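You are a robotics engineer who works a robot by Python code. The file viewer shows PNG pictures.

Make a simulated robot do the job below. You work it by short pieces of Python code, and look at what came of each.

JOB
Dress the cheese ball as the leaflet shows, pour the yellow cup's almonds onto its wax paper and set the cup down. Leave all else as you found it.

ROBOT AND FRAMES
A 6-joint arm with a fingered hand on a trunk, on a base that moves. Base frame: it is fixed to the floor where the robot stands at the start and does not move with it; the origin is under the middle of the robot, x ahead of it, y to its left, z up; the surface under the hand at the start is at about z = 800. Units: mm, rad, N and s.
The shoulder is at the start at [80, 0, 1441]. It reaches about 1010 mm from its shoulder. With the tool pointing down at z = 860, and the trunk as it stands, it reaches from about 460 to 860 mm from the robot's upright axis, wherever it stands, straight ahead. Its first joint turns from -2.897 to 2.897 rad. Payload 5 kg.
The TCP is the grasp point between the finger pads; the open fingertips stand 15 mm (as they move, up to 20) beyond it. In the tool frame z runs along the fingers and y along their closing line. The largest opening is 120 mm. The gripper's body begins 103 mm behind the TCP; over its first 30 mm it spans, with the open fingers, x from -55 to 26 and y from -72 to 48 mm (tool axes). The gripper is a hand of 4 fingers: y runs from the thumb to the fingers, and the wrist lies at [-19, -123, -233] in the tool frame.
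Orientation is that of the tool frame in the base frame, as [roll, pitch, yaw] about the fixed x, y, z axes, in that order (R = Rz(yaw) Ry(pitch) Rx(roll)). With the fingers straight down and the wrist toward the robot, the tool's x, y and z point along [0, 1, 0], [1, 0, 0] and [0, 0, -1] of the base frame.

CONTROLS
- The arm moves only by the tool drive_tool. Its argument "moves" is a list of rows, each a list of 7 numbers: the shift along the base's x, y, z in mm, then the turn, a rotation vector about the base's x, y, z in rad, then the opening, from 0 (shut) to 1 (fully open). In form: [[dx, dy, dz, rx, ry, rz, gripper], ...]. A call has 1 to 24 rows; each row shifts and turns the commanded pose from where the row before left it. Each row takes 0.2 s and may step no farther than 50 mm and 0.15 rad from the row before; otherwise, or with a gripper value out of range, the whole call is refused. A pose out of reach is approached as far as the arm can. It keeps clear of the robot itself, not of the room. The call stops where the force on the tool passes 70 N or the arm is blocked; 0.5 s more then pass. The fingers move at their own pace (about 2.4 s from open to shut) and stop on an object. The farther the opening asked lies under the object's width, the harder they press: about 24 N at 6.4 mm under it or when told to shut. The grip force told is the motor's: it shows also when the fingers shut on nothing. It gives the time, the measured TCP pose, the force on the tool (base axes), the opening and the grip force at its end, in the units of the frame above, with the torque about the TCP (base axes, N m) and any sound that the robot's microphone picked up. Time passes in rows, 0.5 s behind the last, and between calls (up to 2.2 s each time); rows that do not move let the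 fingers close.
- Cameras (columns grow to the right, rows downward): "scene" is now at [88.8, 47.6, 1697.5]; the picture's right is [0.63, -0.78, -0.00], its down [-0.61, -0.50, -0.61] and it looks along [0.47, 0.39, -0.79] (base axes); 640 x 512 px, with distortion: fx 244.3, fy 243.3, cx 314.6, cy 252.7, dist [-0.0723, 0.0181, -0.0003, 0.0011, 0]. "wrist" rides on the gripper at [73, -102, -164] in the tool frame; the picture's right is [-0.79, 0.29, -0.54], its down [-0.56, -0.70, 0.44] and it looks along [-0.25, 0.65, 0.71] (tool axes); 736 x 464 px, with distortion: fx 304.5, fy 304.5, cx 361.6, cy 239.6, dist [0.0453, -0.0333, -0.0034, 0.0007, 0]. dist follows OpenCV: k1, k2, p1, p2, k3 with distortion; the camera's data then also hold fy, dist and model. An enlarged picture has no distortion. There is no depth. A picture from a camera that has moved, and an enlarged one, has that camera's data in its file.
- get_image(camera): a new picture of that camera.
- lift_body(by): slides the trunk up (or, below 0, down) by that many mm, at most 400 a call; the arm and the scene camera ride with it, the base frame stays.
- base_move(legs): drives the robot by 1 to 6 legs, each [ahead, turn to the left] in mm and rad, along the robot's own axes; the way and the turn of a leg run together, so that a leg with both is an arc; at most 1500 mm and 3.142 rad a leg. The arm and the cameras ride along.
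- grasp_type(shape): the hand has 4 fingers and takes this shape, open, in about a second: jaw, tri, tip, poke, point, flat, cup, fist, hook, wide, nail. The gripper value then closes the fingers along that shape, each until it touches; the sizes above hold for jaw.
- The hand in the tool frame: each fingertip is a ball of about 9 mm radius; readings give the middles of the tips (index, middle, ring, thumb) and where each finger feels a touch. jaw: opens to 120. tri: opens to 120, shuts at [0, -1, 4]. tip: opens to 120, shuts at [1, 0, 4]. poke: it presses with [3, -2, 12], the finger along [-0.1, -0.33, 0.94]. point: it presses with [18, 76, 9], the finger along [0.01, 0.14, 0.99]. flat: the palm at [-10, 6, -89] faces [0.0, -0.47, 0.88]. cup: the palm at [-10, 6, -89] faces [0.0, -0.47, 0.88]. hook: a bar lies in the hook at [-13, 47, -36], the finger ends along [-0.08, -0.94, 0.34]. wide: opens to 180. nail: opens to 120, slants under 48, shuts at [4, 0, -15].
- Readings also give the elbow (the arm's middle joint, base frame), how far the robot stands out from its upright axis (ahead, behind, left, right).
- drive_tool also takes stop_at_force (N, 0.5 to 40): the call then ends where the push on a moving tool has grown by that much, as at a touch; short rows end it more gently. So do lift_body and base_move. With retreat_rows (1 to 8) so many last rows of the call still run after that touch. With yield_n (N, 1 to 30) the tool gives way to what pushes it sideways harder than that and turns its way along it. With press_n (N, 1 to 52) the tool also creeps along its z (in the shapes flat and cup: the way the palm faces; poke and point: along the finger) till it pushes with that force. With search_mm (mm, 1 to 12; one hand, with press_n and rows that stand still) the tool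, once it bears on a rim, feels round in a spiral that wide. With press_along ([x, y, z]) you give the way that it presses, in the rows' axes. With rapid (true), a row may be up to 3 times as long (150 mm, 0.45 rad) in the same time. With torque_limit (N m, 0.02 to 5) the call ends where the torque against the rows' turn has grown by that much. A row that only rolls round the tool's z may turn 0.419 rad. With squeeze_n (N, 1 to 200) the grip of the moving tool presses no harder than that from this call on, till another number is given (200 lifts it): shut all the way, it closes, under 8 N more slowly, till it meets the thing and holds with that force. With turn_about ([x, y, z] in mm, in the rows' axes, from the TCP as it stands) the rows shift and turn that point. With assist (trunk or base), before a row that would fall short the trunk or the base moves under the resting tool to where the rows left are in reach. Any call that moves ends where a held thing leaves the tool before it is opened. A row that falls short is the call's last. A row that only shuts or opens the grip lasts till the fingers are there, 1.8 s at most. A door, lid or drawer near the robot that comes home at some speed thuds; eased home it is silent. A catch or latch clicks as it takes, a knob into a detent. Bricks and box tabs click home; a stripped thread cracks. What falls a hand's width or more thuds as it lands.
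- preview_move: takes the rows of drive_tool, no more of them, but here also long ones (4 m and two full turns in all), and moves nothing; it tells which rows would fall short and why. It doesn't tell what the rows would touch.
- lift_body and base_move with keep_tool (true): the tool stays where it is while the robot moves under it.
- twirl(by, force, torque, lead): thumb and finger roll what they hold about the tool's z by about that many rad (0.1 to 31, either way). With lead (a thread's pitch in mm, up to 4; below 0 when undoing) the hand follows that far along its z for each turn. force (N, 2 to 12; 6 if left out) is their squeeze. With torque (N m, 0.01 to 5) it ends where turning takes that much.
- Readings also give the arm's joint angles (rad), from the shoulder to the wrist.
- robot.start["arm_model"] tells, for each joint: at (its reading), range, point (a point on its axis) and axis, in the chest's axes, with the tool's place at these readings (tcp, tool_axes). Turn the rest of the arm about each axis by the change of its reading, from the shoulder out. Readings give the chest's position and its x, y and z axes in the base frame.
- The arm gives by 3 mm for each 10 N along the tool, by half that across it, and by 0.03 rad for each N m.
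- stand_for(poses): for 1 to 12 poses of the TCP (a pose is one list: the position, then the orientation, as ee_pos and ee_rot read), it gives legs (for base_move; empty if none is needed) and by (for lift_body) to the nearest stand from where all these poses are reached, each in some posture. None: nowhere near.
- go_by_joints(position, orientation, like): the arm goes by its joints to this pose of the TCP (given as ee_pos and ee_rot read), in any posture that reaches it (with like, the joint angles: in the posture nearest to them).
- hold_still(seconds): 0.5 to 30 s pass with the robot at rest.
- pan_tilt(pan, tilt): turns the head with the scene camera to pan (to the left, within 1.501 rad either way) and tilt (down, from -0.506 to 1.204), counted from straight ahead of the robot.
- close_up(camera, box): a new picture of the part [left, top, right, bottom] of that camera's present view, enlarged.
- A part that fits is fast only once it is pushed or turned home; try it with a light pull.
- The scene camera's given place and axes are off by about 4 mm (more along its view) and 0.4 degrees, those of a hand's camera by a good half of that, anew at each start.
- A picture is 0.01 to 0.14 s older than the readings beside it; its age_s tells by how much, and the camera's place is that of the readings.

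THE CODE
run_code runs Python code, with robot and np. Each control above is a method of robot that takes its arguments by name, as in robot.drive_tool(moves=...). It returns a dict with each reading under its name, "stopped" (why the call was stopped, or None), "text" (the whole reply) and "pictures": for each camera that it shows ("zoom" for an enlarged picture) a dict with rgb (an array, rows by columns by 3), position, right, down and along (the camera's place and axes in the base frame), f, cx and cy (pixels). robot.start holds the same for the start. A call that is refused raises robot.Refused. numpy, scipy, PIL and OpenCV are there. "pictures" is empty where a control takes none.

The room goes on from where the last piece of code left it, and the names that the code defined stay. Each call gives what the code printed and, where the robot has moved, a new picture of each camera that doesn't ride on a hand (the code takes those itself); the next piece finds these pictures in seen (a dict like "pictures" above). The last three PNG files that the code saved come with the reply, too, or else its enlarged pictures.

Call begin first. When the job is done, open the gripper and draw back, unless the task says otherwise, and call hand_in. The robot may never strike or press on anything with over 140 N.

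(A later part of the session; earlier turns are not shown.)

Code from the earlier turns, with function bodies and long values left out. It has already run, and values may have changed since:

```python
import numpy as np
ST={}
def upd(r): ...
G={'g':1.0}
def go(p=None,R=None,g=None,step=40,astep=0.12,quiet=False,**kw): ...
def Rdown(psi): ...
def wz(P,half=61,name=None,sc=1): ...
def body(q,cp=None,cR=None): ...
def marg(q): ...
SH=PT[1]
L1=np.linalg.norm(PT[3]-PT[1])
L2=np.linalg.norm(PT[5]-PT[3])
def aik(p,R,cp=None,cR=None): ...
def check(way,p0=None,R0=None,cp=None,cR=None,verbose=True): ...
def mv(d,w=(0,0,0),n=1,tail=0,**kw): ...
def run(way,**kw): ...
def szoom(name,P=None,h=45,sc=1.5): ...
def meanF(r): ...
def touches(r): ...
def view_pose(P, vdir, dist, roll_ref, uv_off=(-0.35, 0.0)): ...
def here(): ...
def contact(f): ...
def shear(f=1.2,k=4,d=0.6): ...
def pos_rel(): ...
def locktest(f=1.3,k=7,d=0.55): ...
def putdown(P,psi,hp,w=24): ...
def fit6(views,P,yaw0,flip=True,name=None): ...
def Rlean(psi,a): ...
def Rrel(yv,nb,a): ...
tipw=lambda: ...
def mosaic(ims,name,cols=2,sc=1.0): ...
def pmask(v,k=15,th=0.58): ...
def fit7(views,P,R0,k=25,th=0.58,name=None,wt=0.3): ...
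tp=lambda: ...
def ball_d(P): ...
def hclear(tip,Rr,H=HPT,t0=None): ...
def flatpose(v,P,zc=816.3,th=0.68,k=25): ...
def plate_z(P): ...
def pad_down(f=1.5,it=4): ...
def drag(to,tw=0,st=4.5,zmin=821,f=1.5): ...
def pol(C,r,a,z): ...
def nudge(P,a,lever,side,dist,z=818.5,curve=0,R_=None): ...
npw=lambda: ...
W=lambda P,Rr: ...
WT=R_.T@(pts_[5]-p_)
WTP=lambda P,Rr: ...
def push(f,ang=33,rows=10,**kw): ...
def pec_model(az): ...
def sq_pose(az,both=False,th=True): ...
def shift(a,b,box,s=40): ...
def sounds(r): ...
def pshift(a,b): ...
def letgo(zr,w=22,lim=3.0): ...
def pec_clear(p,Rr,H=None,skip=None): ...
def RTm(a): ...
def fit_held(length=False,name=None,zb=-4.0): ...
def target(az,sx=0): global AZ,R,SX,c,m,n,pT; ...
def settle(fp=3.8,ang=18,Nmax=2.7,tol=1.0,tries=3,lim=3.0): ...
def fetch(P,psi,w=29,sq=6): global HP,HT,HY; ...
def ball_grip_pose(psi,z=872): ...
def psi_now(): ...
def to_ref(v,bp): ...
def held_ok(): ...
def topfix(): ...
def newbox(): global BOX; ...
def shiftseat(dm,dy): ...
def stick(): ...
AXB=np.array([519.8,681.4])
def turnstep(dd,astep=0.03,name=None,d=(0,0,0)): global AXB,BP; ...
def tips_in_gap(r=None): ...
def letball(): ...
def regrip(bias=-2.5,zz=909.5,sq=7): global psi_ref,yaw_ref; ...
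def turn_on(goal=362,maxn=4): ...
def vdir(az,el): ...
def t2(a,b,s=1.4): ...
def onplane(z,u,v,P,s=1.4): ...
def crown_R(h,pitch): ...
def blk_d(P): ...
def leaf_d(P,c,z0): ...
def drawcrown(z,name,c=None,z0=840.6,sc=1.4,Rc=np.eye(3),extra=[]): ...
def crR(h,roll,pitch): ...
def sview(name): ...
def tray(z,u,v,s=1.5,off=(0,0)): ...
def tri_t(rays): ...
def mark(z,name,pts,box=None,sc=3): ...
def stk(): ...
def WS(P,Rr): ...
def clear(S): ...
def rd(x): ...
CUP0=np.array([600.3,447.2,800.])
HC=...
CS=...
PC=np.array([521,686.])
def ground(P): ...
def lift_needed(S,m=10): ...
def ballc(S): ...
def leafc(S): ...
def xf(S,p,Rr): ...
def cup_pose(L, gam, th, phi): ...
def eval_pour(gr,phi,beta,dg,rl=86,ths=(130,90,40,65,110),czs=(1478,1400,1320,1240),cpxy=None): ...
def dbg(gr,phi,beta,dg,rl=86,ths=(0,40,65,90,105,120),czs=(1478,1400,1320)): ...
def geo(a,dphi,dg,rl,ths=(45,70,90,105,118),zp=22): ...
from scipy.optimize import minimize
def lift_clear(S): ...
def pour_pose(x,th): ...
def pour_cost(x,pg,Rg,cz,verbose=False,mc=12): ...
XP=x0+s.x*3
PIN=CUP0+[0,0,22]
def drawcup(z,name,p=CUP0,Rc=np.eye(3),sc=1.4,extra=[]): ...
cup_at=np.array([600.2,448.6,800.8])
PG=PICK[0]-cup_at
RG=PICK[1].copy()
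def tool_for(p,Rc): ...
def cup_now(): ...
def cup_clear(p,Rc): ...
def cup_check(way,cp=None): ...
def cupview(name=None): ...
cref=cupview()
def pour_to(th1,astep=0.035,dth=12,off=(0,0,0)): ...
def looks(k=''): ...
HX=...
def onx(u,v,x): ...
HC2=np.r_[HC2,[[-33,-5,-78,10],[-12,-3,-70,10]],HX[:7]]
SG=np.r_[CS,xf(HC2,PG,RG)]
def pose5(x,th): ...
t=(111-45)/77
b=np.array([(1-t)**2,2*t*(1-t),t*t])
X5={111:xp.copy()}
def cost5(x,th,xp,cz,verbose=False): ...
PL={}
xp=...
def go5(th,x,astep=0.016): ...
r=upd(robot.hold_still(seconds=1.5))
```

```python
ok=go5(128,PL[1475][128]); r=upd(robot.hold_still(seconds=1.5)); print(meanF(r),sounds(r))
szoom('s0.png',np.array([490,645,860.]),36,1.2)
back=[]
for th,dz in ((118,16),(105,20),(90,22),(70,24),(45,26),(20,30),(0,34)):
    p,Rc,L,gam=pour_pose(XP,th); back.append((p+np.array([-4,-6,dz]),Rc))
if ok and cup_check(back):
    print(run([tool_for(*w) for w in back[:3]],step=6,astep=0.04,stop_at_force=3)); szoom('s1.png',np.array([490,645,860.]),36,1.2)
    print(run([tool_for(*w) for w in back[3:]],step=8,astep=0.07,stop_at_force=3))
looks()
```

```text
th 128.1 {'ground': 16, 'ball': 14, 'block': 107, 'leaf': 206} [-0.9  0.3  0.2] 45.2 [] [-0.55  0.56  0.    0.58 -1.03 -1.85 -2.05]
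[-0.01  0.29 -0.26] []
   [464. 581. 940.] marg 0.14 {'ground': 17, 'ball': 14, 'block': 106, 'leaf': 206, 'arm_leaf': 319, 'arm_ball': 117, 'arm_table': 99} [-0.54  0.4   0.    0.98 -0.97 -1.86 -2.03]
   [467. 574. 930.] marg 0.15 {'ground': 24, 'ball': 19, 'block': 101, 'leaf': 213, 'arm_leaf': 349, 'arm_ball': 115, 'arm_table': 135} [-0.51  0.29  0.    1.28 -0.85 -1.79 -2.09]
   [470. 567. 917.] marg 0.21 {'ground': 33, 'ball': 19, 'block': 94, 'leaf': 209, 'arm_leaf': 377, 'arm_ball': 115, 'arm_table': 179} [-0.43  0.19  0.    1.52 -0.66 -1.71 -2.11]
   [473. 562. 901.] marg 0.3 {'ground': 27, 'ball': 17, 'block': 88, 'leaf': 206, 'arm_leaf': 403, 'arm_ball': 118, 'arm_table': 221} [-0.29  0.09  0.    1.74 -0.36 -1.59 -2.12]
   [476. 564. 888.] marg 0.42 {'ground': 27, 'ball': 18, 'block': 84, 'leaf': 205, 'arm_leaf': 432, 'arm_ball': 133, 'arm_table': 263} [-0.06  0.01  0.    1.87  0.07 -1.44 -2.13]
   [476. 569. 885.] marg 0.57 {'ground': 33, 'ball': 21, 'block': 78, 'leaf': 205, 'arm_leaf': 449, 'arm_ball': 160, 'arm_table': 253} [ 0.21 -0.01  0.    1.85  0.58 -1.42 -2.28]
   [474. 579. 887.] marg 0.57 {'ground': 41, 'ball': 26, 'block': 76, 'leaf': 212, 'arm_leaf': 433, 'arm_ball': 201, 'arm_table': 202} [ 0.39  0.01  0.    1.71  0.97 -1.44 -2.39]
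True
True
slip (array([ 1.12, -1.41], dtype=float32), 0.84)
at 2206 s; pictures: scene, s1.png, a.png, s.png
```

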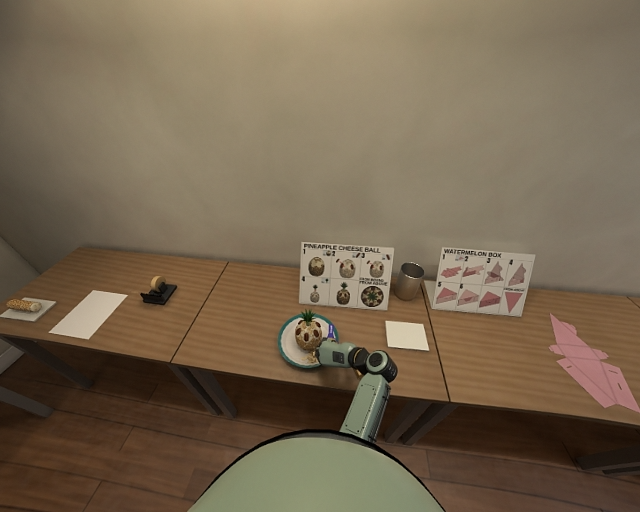

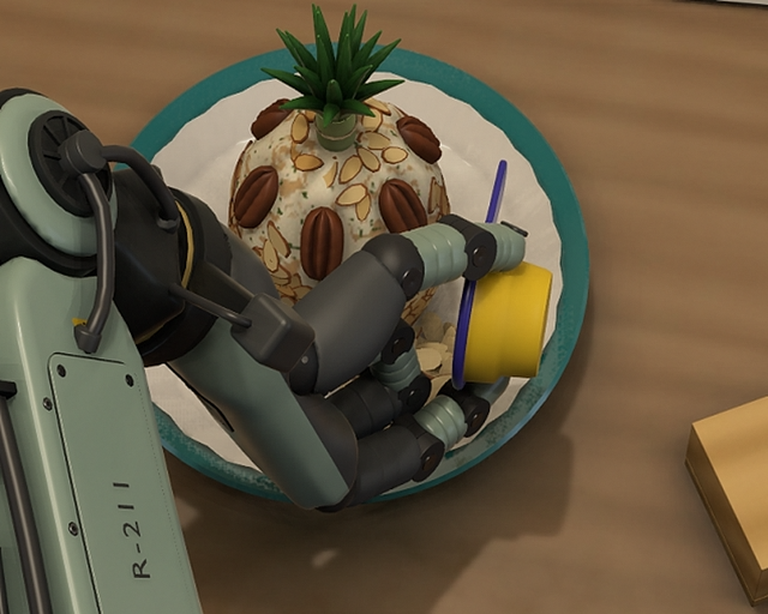

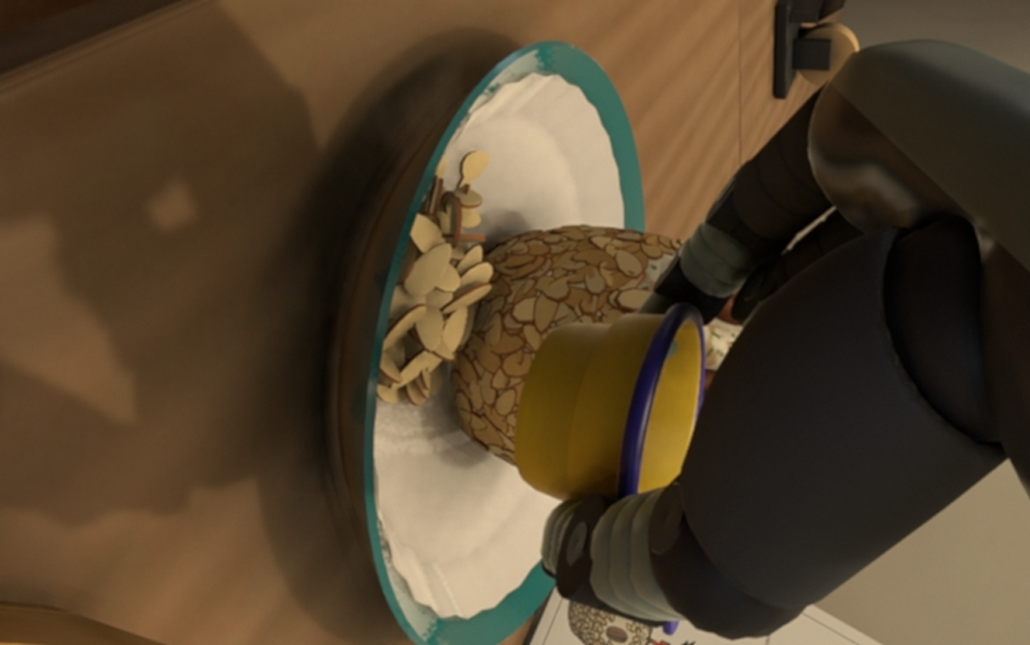

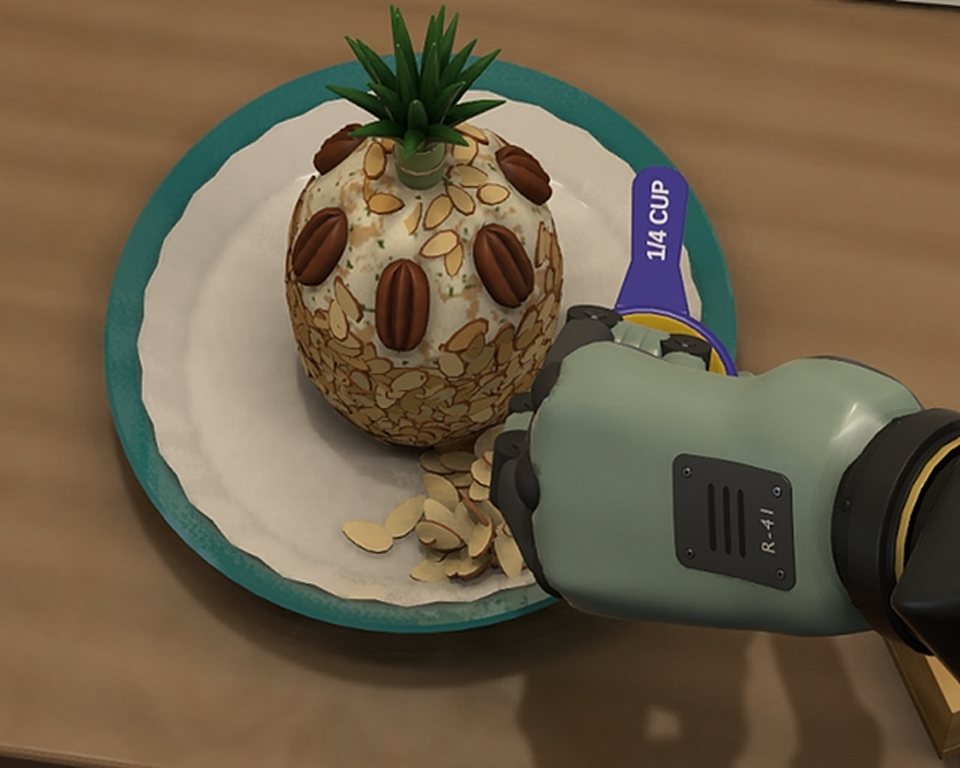

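```python
I3=np.eye(3)
wayD=[(np.array([490,530,930.]),I3),(np.r_[cup_at[:2],950],I3)]
if cup_check(wayD):
    print(run([tool_for(*w) for w in wayD],step=18,astep=0.06))
    r=upd(robot.lift_body(by=1372-ST['cp'][2],stop_at_force=4)); print(r['stopped'],ST['cp'],cup_now(),ST['q'])
szoom('s.png',np.array([500,660,850.]),38,1.6); c=cupview(); print(shift(cref,c,(340,130,400,310)))
```

```text
[490. 530. 930.] marg 0.41 {'ground': 46, 'ball': 30, 'block': 75, 'leaf': 217, 'arm_leaf': 432, 'arm_ball': 235, 'arm_table': 201} [ 0.5   0.08  0.    1.75  0.99 -1.59 -2.36]
   [600. 449. 950.] marg 0.37 {'ground': 92, 'ball': 79, 'block': 91, 'leaf': 165, 'arm_leaf': 388, 'arm_ball': 285, 'arm_table': 245} [ 0.59  0.41  0.    1.35  1.01 -1.63 -2.47]
True
None [ -88.2  442.5 1372.3] (array([601.35, 449.07, 846.21]), array([[ 1.,  0., -0.],
       [-0.,  1.,  0.],
       [ 0., -0.,  1.]])) [ 0.59  0.41  0.    1.36  1.   -1.63 -2.46]
(array([ 4.29, -0.66], dtype=float32), 0.8)
at 2217 s; pictures: scene, s.png
```

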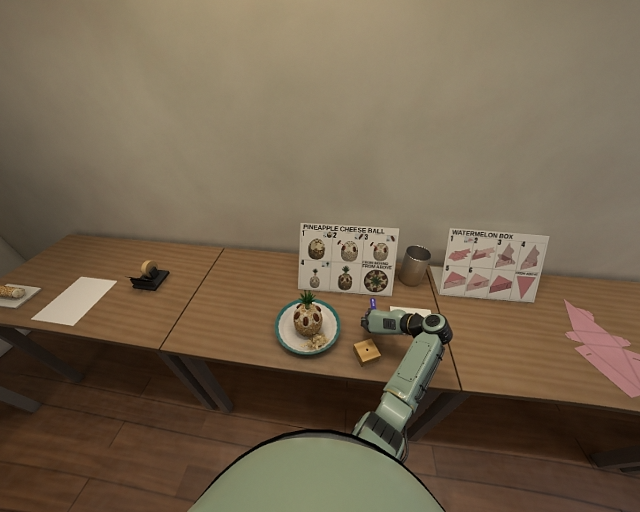

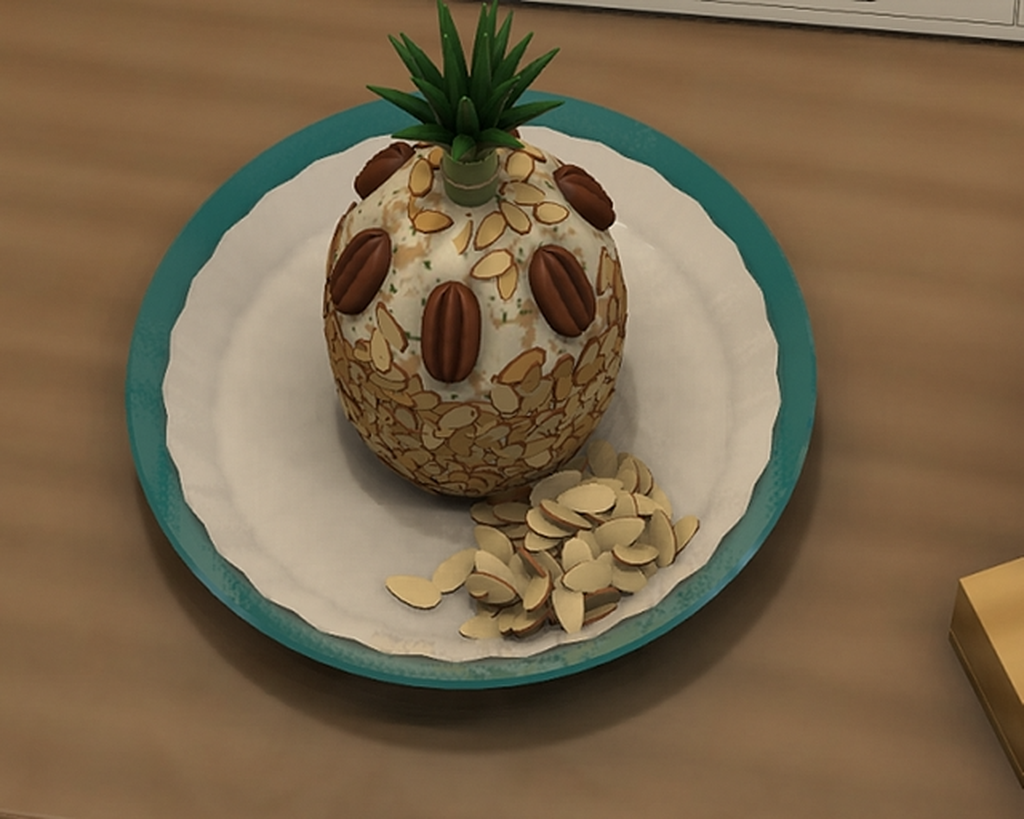

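```python
r=go(*tool_for(np.array([600.3,447.5,809.]),I3),step=8,stop_at_force=2)
if not r['stopped']:
    r=mv([0,0,-12],n=12,stop_at_force=1.5); print(r['stopped'],cup_now()[0],meanF(r),sounds(r))
r=upd(robot.hold_still(seconds=1)); print(meanF(r),touches(r)); c=cupview('c.png')
```

```text
t 2218.7 stop None pos [597.7, 448.7, 832.1] rot [3.141, 0.839, -2.764] F [-0.4, 0.2, -0.2] open 45.1 gf 11.6 q [0.595, 0.403, 0.0, 1.25, 1.007, -1.576, -2.552]
    touch: [[-2.5, 26.3, 5.3], -, -, [-0.3, -27.9, 0.6]]
    joints allow a turn about the tool's z of: [2.094, -0.698]
stopped in row 11: the force on the tool changed by as much as was asked; the commanded pose now lies on the row's line, as far along as the tool got [600.35 448.95 800.99] [-0.5 -0.2  0.8] []
[-0.19  0.1   0.43] ['touch: [[-2.1, 25.9, 5.5], -, -, [-1.7, -28.5, 1.0]]']
at 2222 s; pictures: scene, c.png
```

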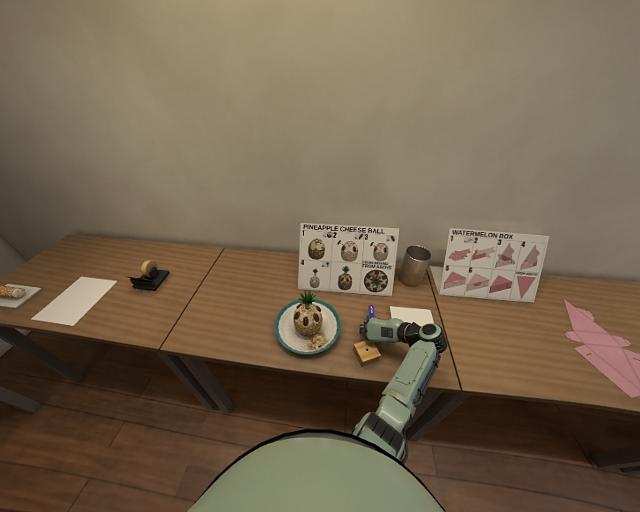

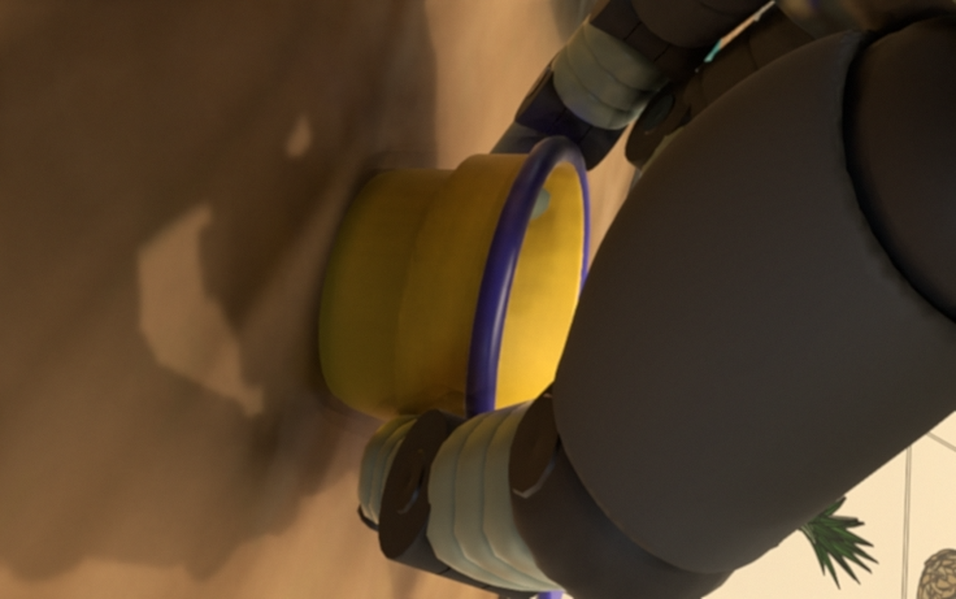

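```python
for sq in (5,1.5): r=mv([0,0,0],n=1,tail=2,squeeze_n=sq)
G['g']=56/120; r=mv([0,0,0],n=1,tail=2); print(r['opening'],touches(r),sounds(r))
G['g']=80/120; r=mv([0,0,0],n=1,tail=2); print(r['opening'],touches(r),sounds(r)); cupview('c.png')
r=mv(-RG[:,2]*25+[0,0,25],n=8,stop_at_force=2); print(r['stopped'],sounds(r))
if not r['stopped']:
    r=mv([-20,-10,70],n=5); CUPON=True
    way=[(np.array([560,330,1000.]),Rdown(0.9))]
    if check(way): print(run(way,step=25,astep=0.1))
szoom('s.png',PIN+[-20,0,0],30,1.5)
```

```text
55.6 [] []
81.8 [] []
None []
  seg [ 560.  330. 1000.] marg 0.06 jump 0.1 {'leaf': 269, 'ball': 163, 'block': 112, 'tin': 297, 'table': 143, 'plate': 148, 'cup': 117} [ 0.68  0.62  0.    1.59  0.68 -1.94 -1.  ]
True
at 2234 s; pictures: scene, c.png, s.png
```

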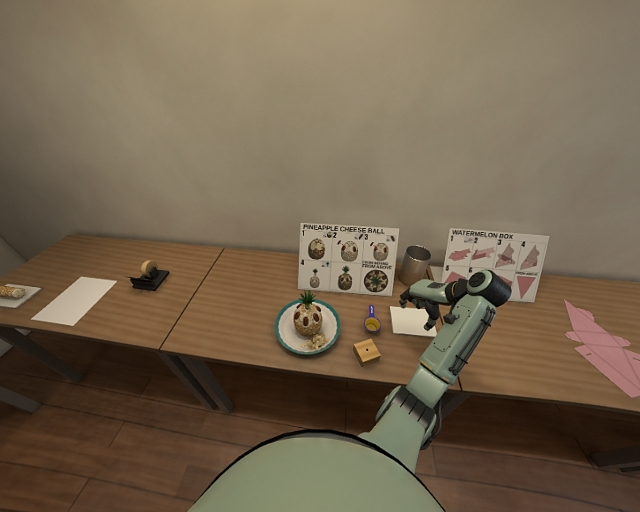

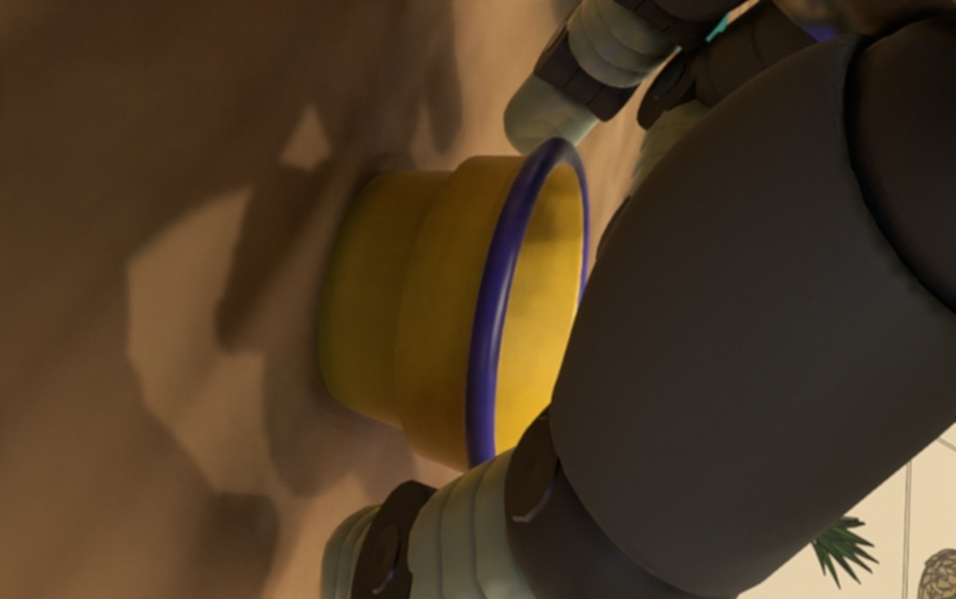

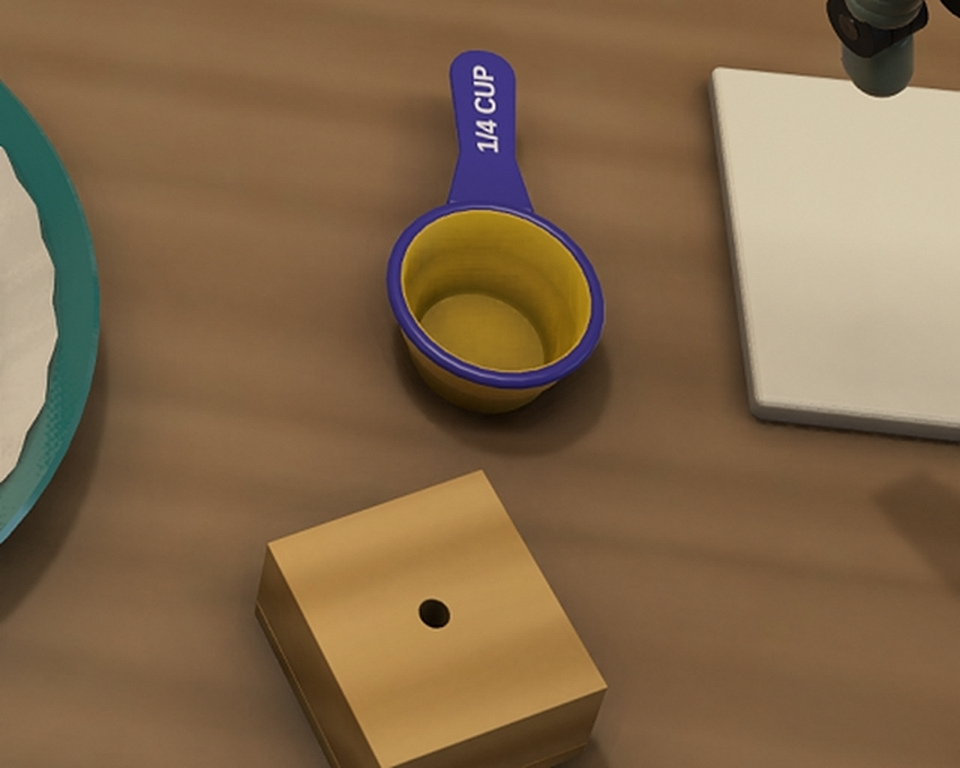

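```python
r=upd(robot.lift_body(by=1540-ST['cp'][2])); print(ST['cp'],ST['p'])
best=None
for nm,P,dist in (('cup',CUP0+[0,0,15],380),('ball',np.r_[AXB,910],400)):
    cand=[]
    for az in (150,180,210):
        for el in (80,72,65):
            for ps in (-0.4,0,0.4,0.8):
                p_,R_=view_pose(P,vdir(az,el),dist,Rdown(ps),uv_off=(-0.35,0.25)); s=aik(p_,R_)
                if s and marg(s[0])>0.1 and s[0][1]>-0.2 and min(clear(body(s[0])).values())>60 and p_[2]>1060*(nm=='ball'): cand.append((el+marg(s[0])*5,az,el,ps,p_,R_))
    cand.sort(key=lambda t:-t[0]); print(nm,cand[0][:5] if cand else None)
    if cand:
        way=[cand[0][4:6]]
        if check(way):
            run(way,step=25,astep=0.1); z=wz(P,45 if nm=='cup' else 125,nm+'.png',1.4)
            if nm=='ball': zfin=z
```

```text
[ -86.6  441.5 1539.1] [ 562.   331.  1163.2]
cup (82.91001557648897, 210, 80, 0, array([611.48, 378.59, 997.68]))
  seg [611.48 378.59 997.68] marg 0.07 jump 0.06 {'leaf': 206, 'ball': 268, 'block': 197, 'tin': 239, 'table': 216, 'plate': 262, 'cup': 189} [ 0.51  0.5   0.    1.31  0.3  -1.43 -0.24]
ball (81.17687301368309, 210, 80, 0.4, array([ 545.58,  631.7 , 1116.56]))
  seg [ 545.58  631.7  1116.56] marg 0.24 jump 0.05 {'leaf': 206, 'ball': 131, 'block': 196, 'tin': 240, 'table': 215, 'plate': 247, 'cup': 188} [ 0.06  0.46  0.    1.75  0.22 -1.77 -0.11]
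at 2242 s; pictures: scene, cup.png, ball.png
```

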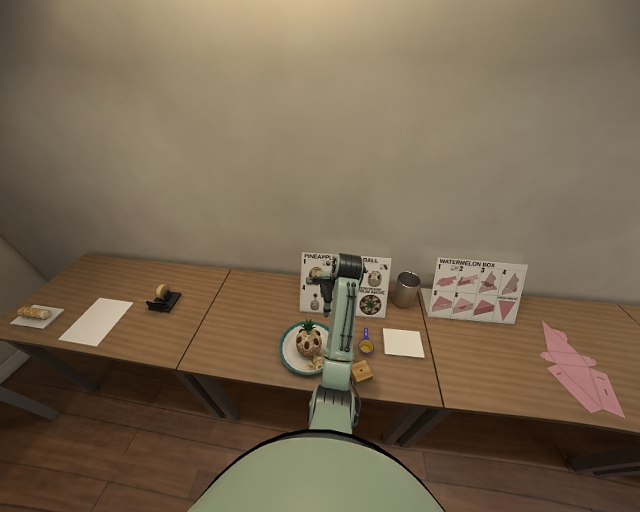

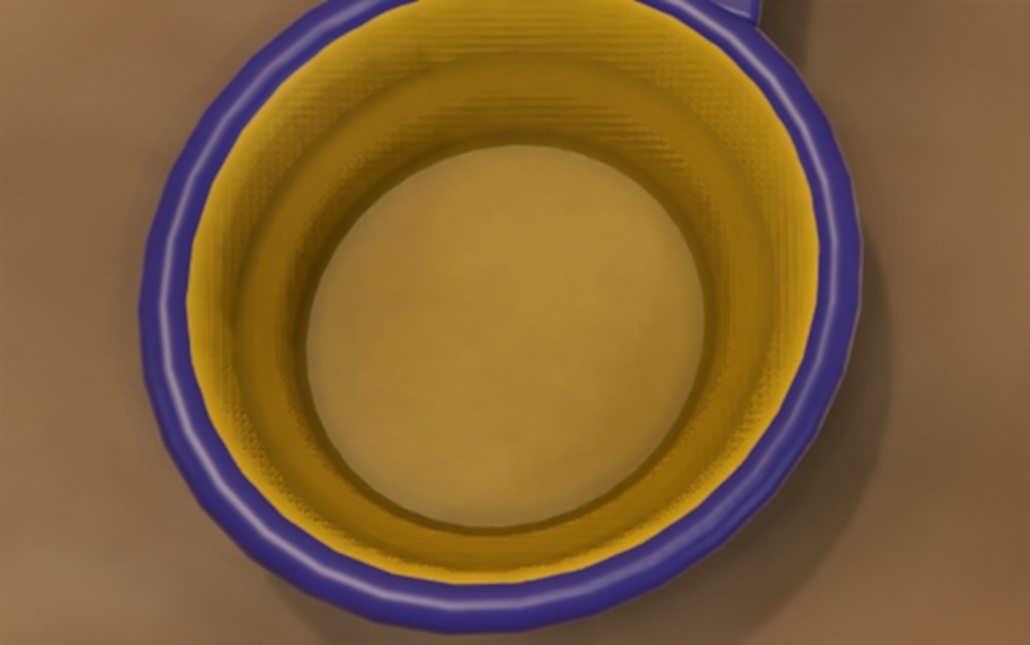

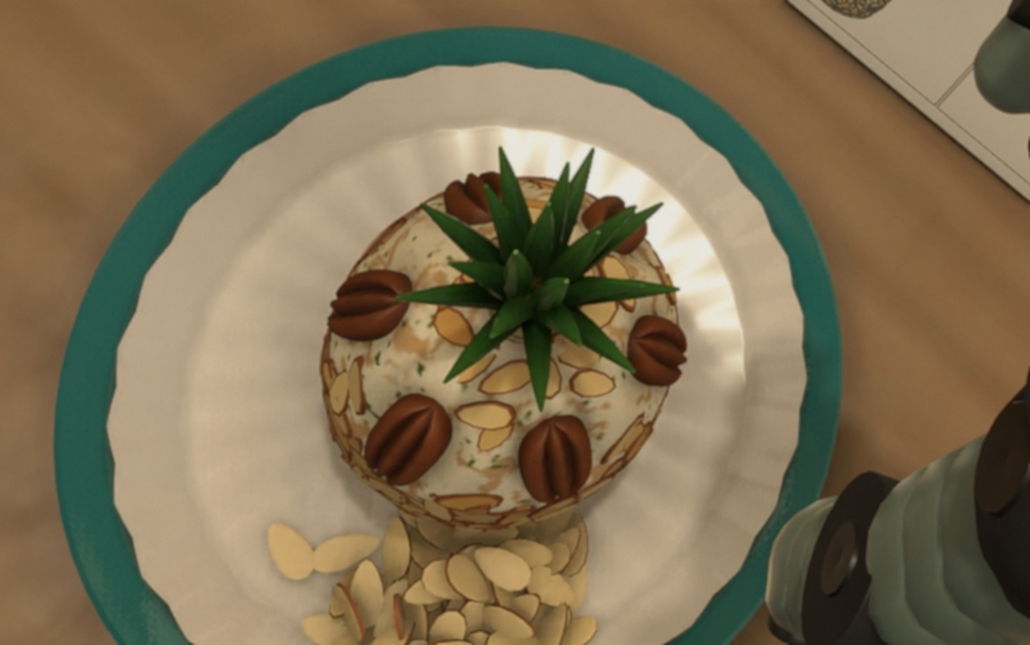

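```python
z=wz(np.array([475,625,820.]),110,'heap.png',1.4)
G['g']=1.0
way=[(np.array([500,480,1120.]),Rdown(0.2)),(np.array([470,300,1100.]),Rdown(-0.1))]
if check(way): print(run(way,step=30,astep=0.1))
r=upd(robot.hold_still(seconds=5)); print(r['opening'],ST['p'],sounds(r))
szoom('s.png',np.array([560,560,820.]),70,1.7)
szoom('s2.png',np.array([510,670,870.]),32,1.5)
```

```text
seg [ 500.  480. 1120.] marg 0.23 jump 0.03 {'leaf': 267, 'ball': 134, 'block': 296, 'tin': 429, 'table': 337, 'plate': 302, 'cup': 309} [ 0.3   0.2   0.    2.12  0.16 -1.7  -0.19]
  seg [ 470.  300. 1100.] marg 0.31 jump 0.03 {'leaf': 352, 'ball': 211, 'block': 289, 'tin': 422, 'table': 317, 'plate': 313, 'cup': 306} [ 0.68  0.17  0.    2.1   0.2  -1.65 -0.26]
True
113.3 [ 467.5  301.8 1101. ] []
at 2252 s; pictures: scene, heap.png, s.png, s2.png
```

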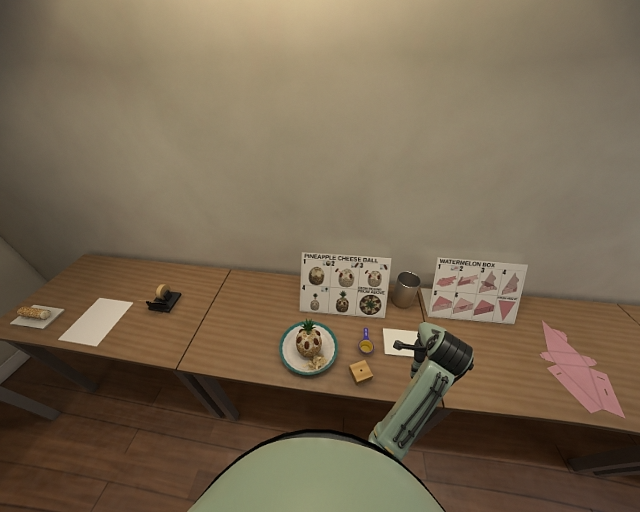

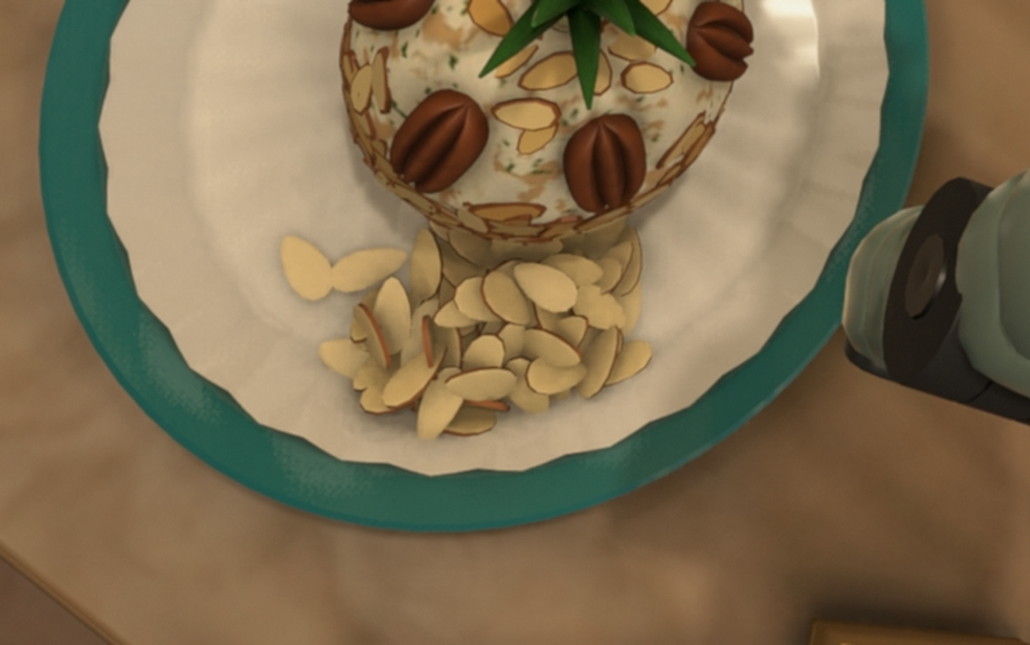

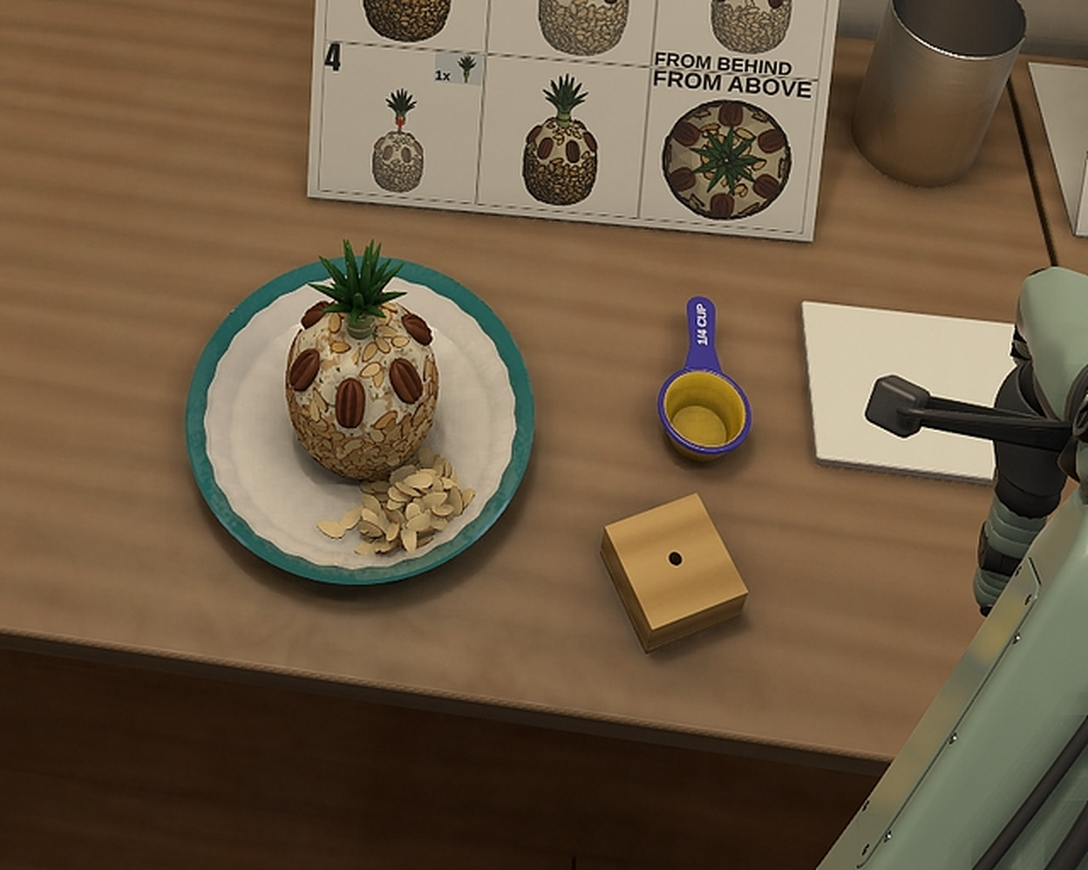

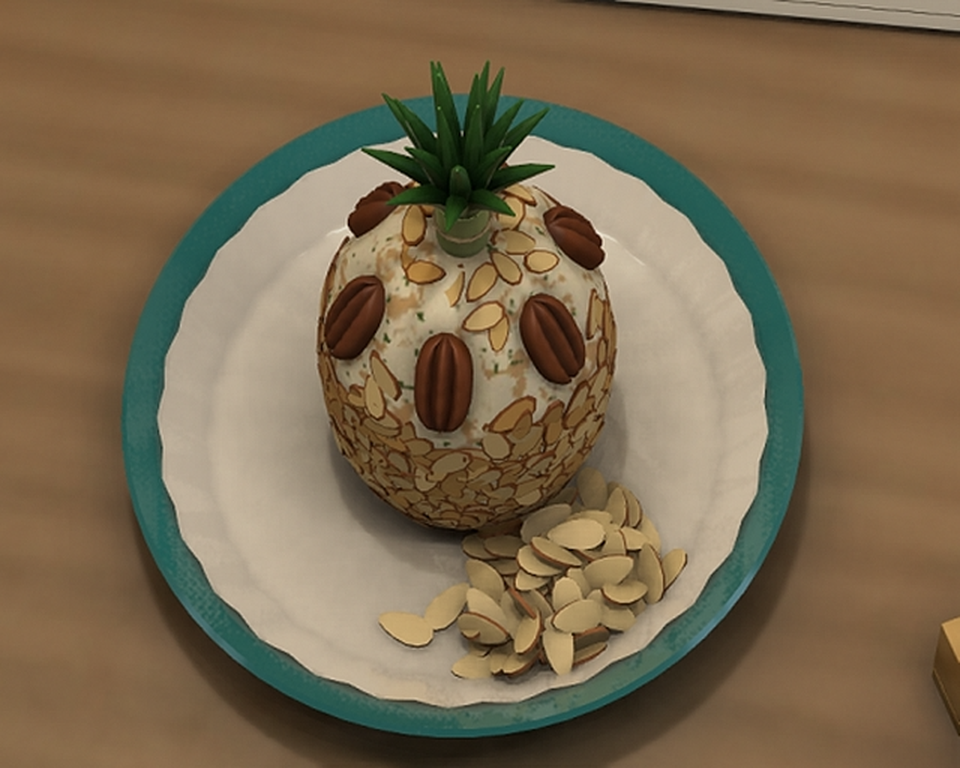

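Request:
hand_in()

```text
Handed in.
```

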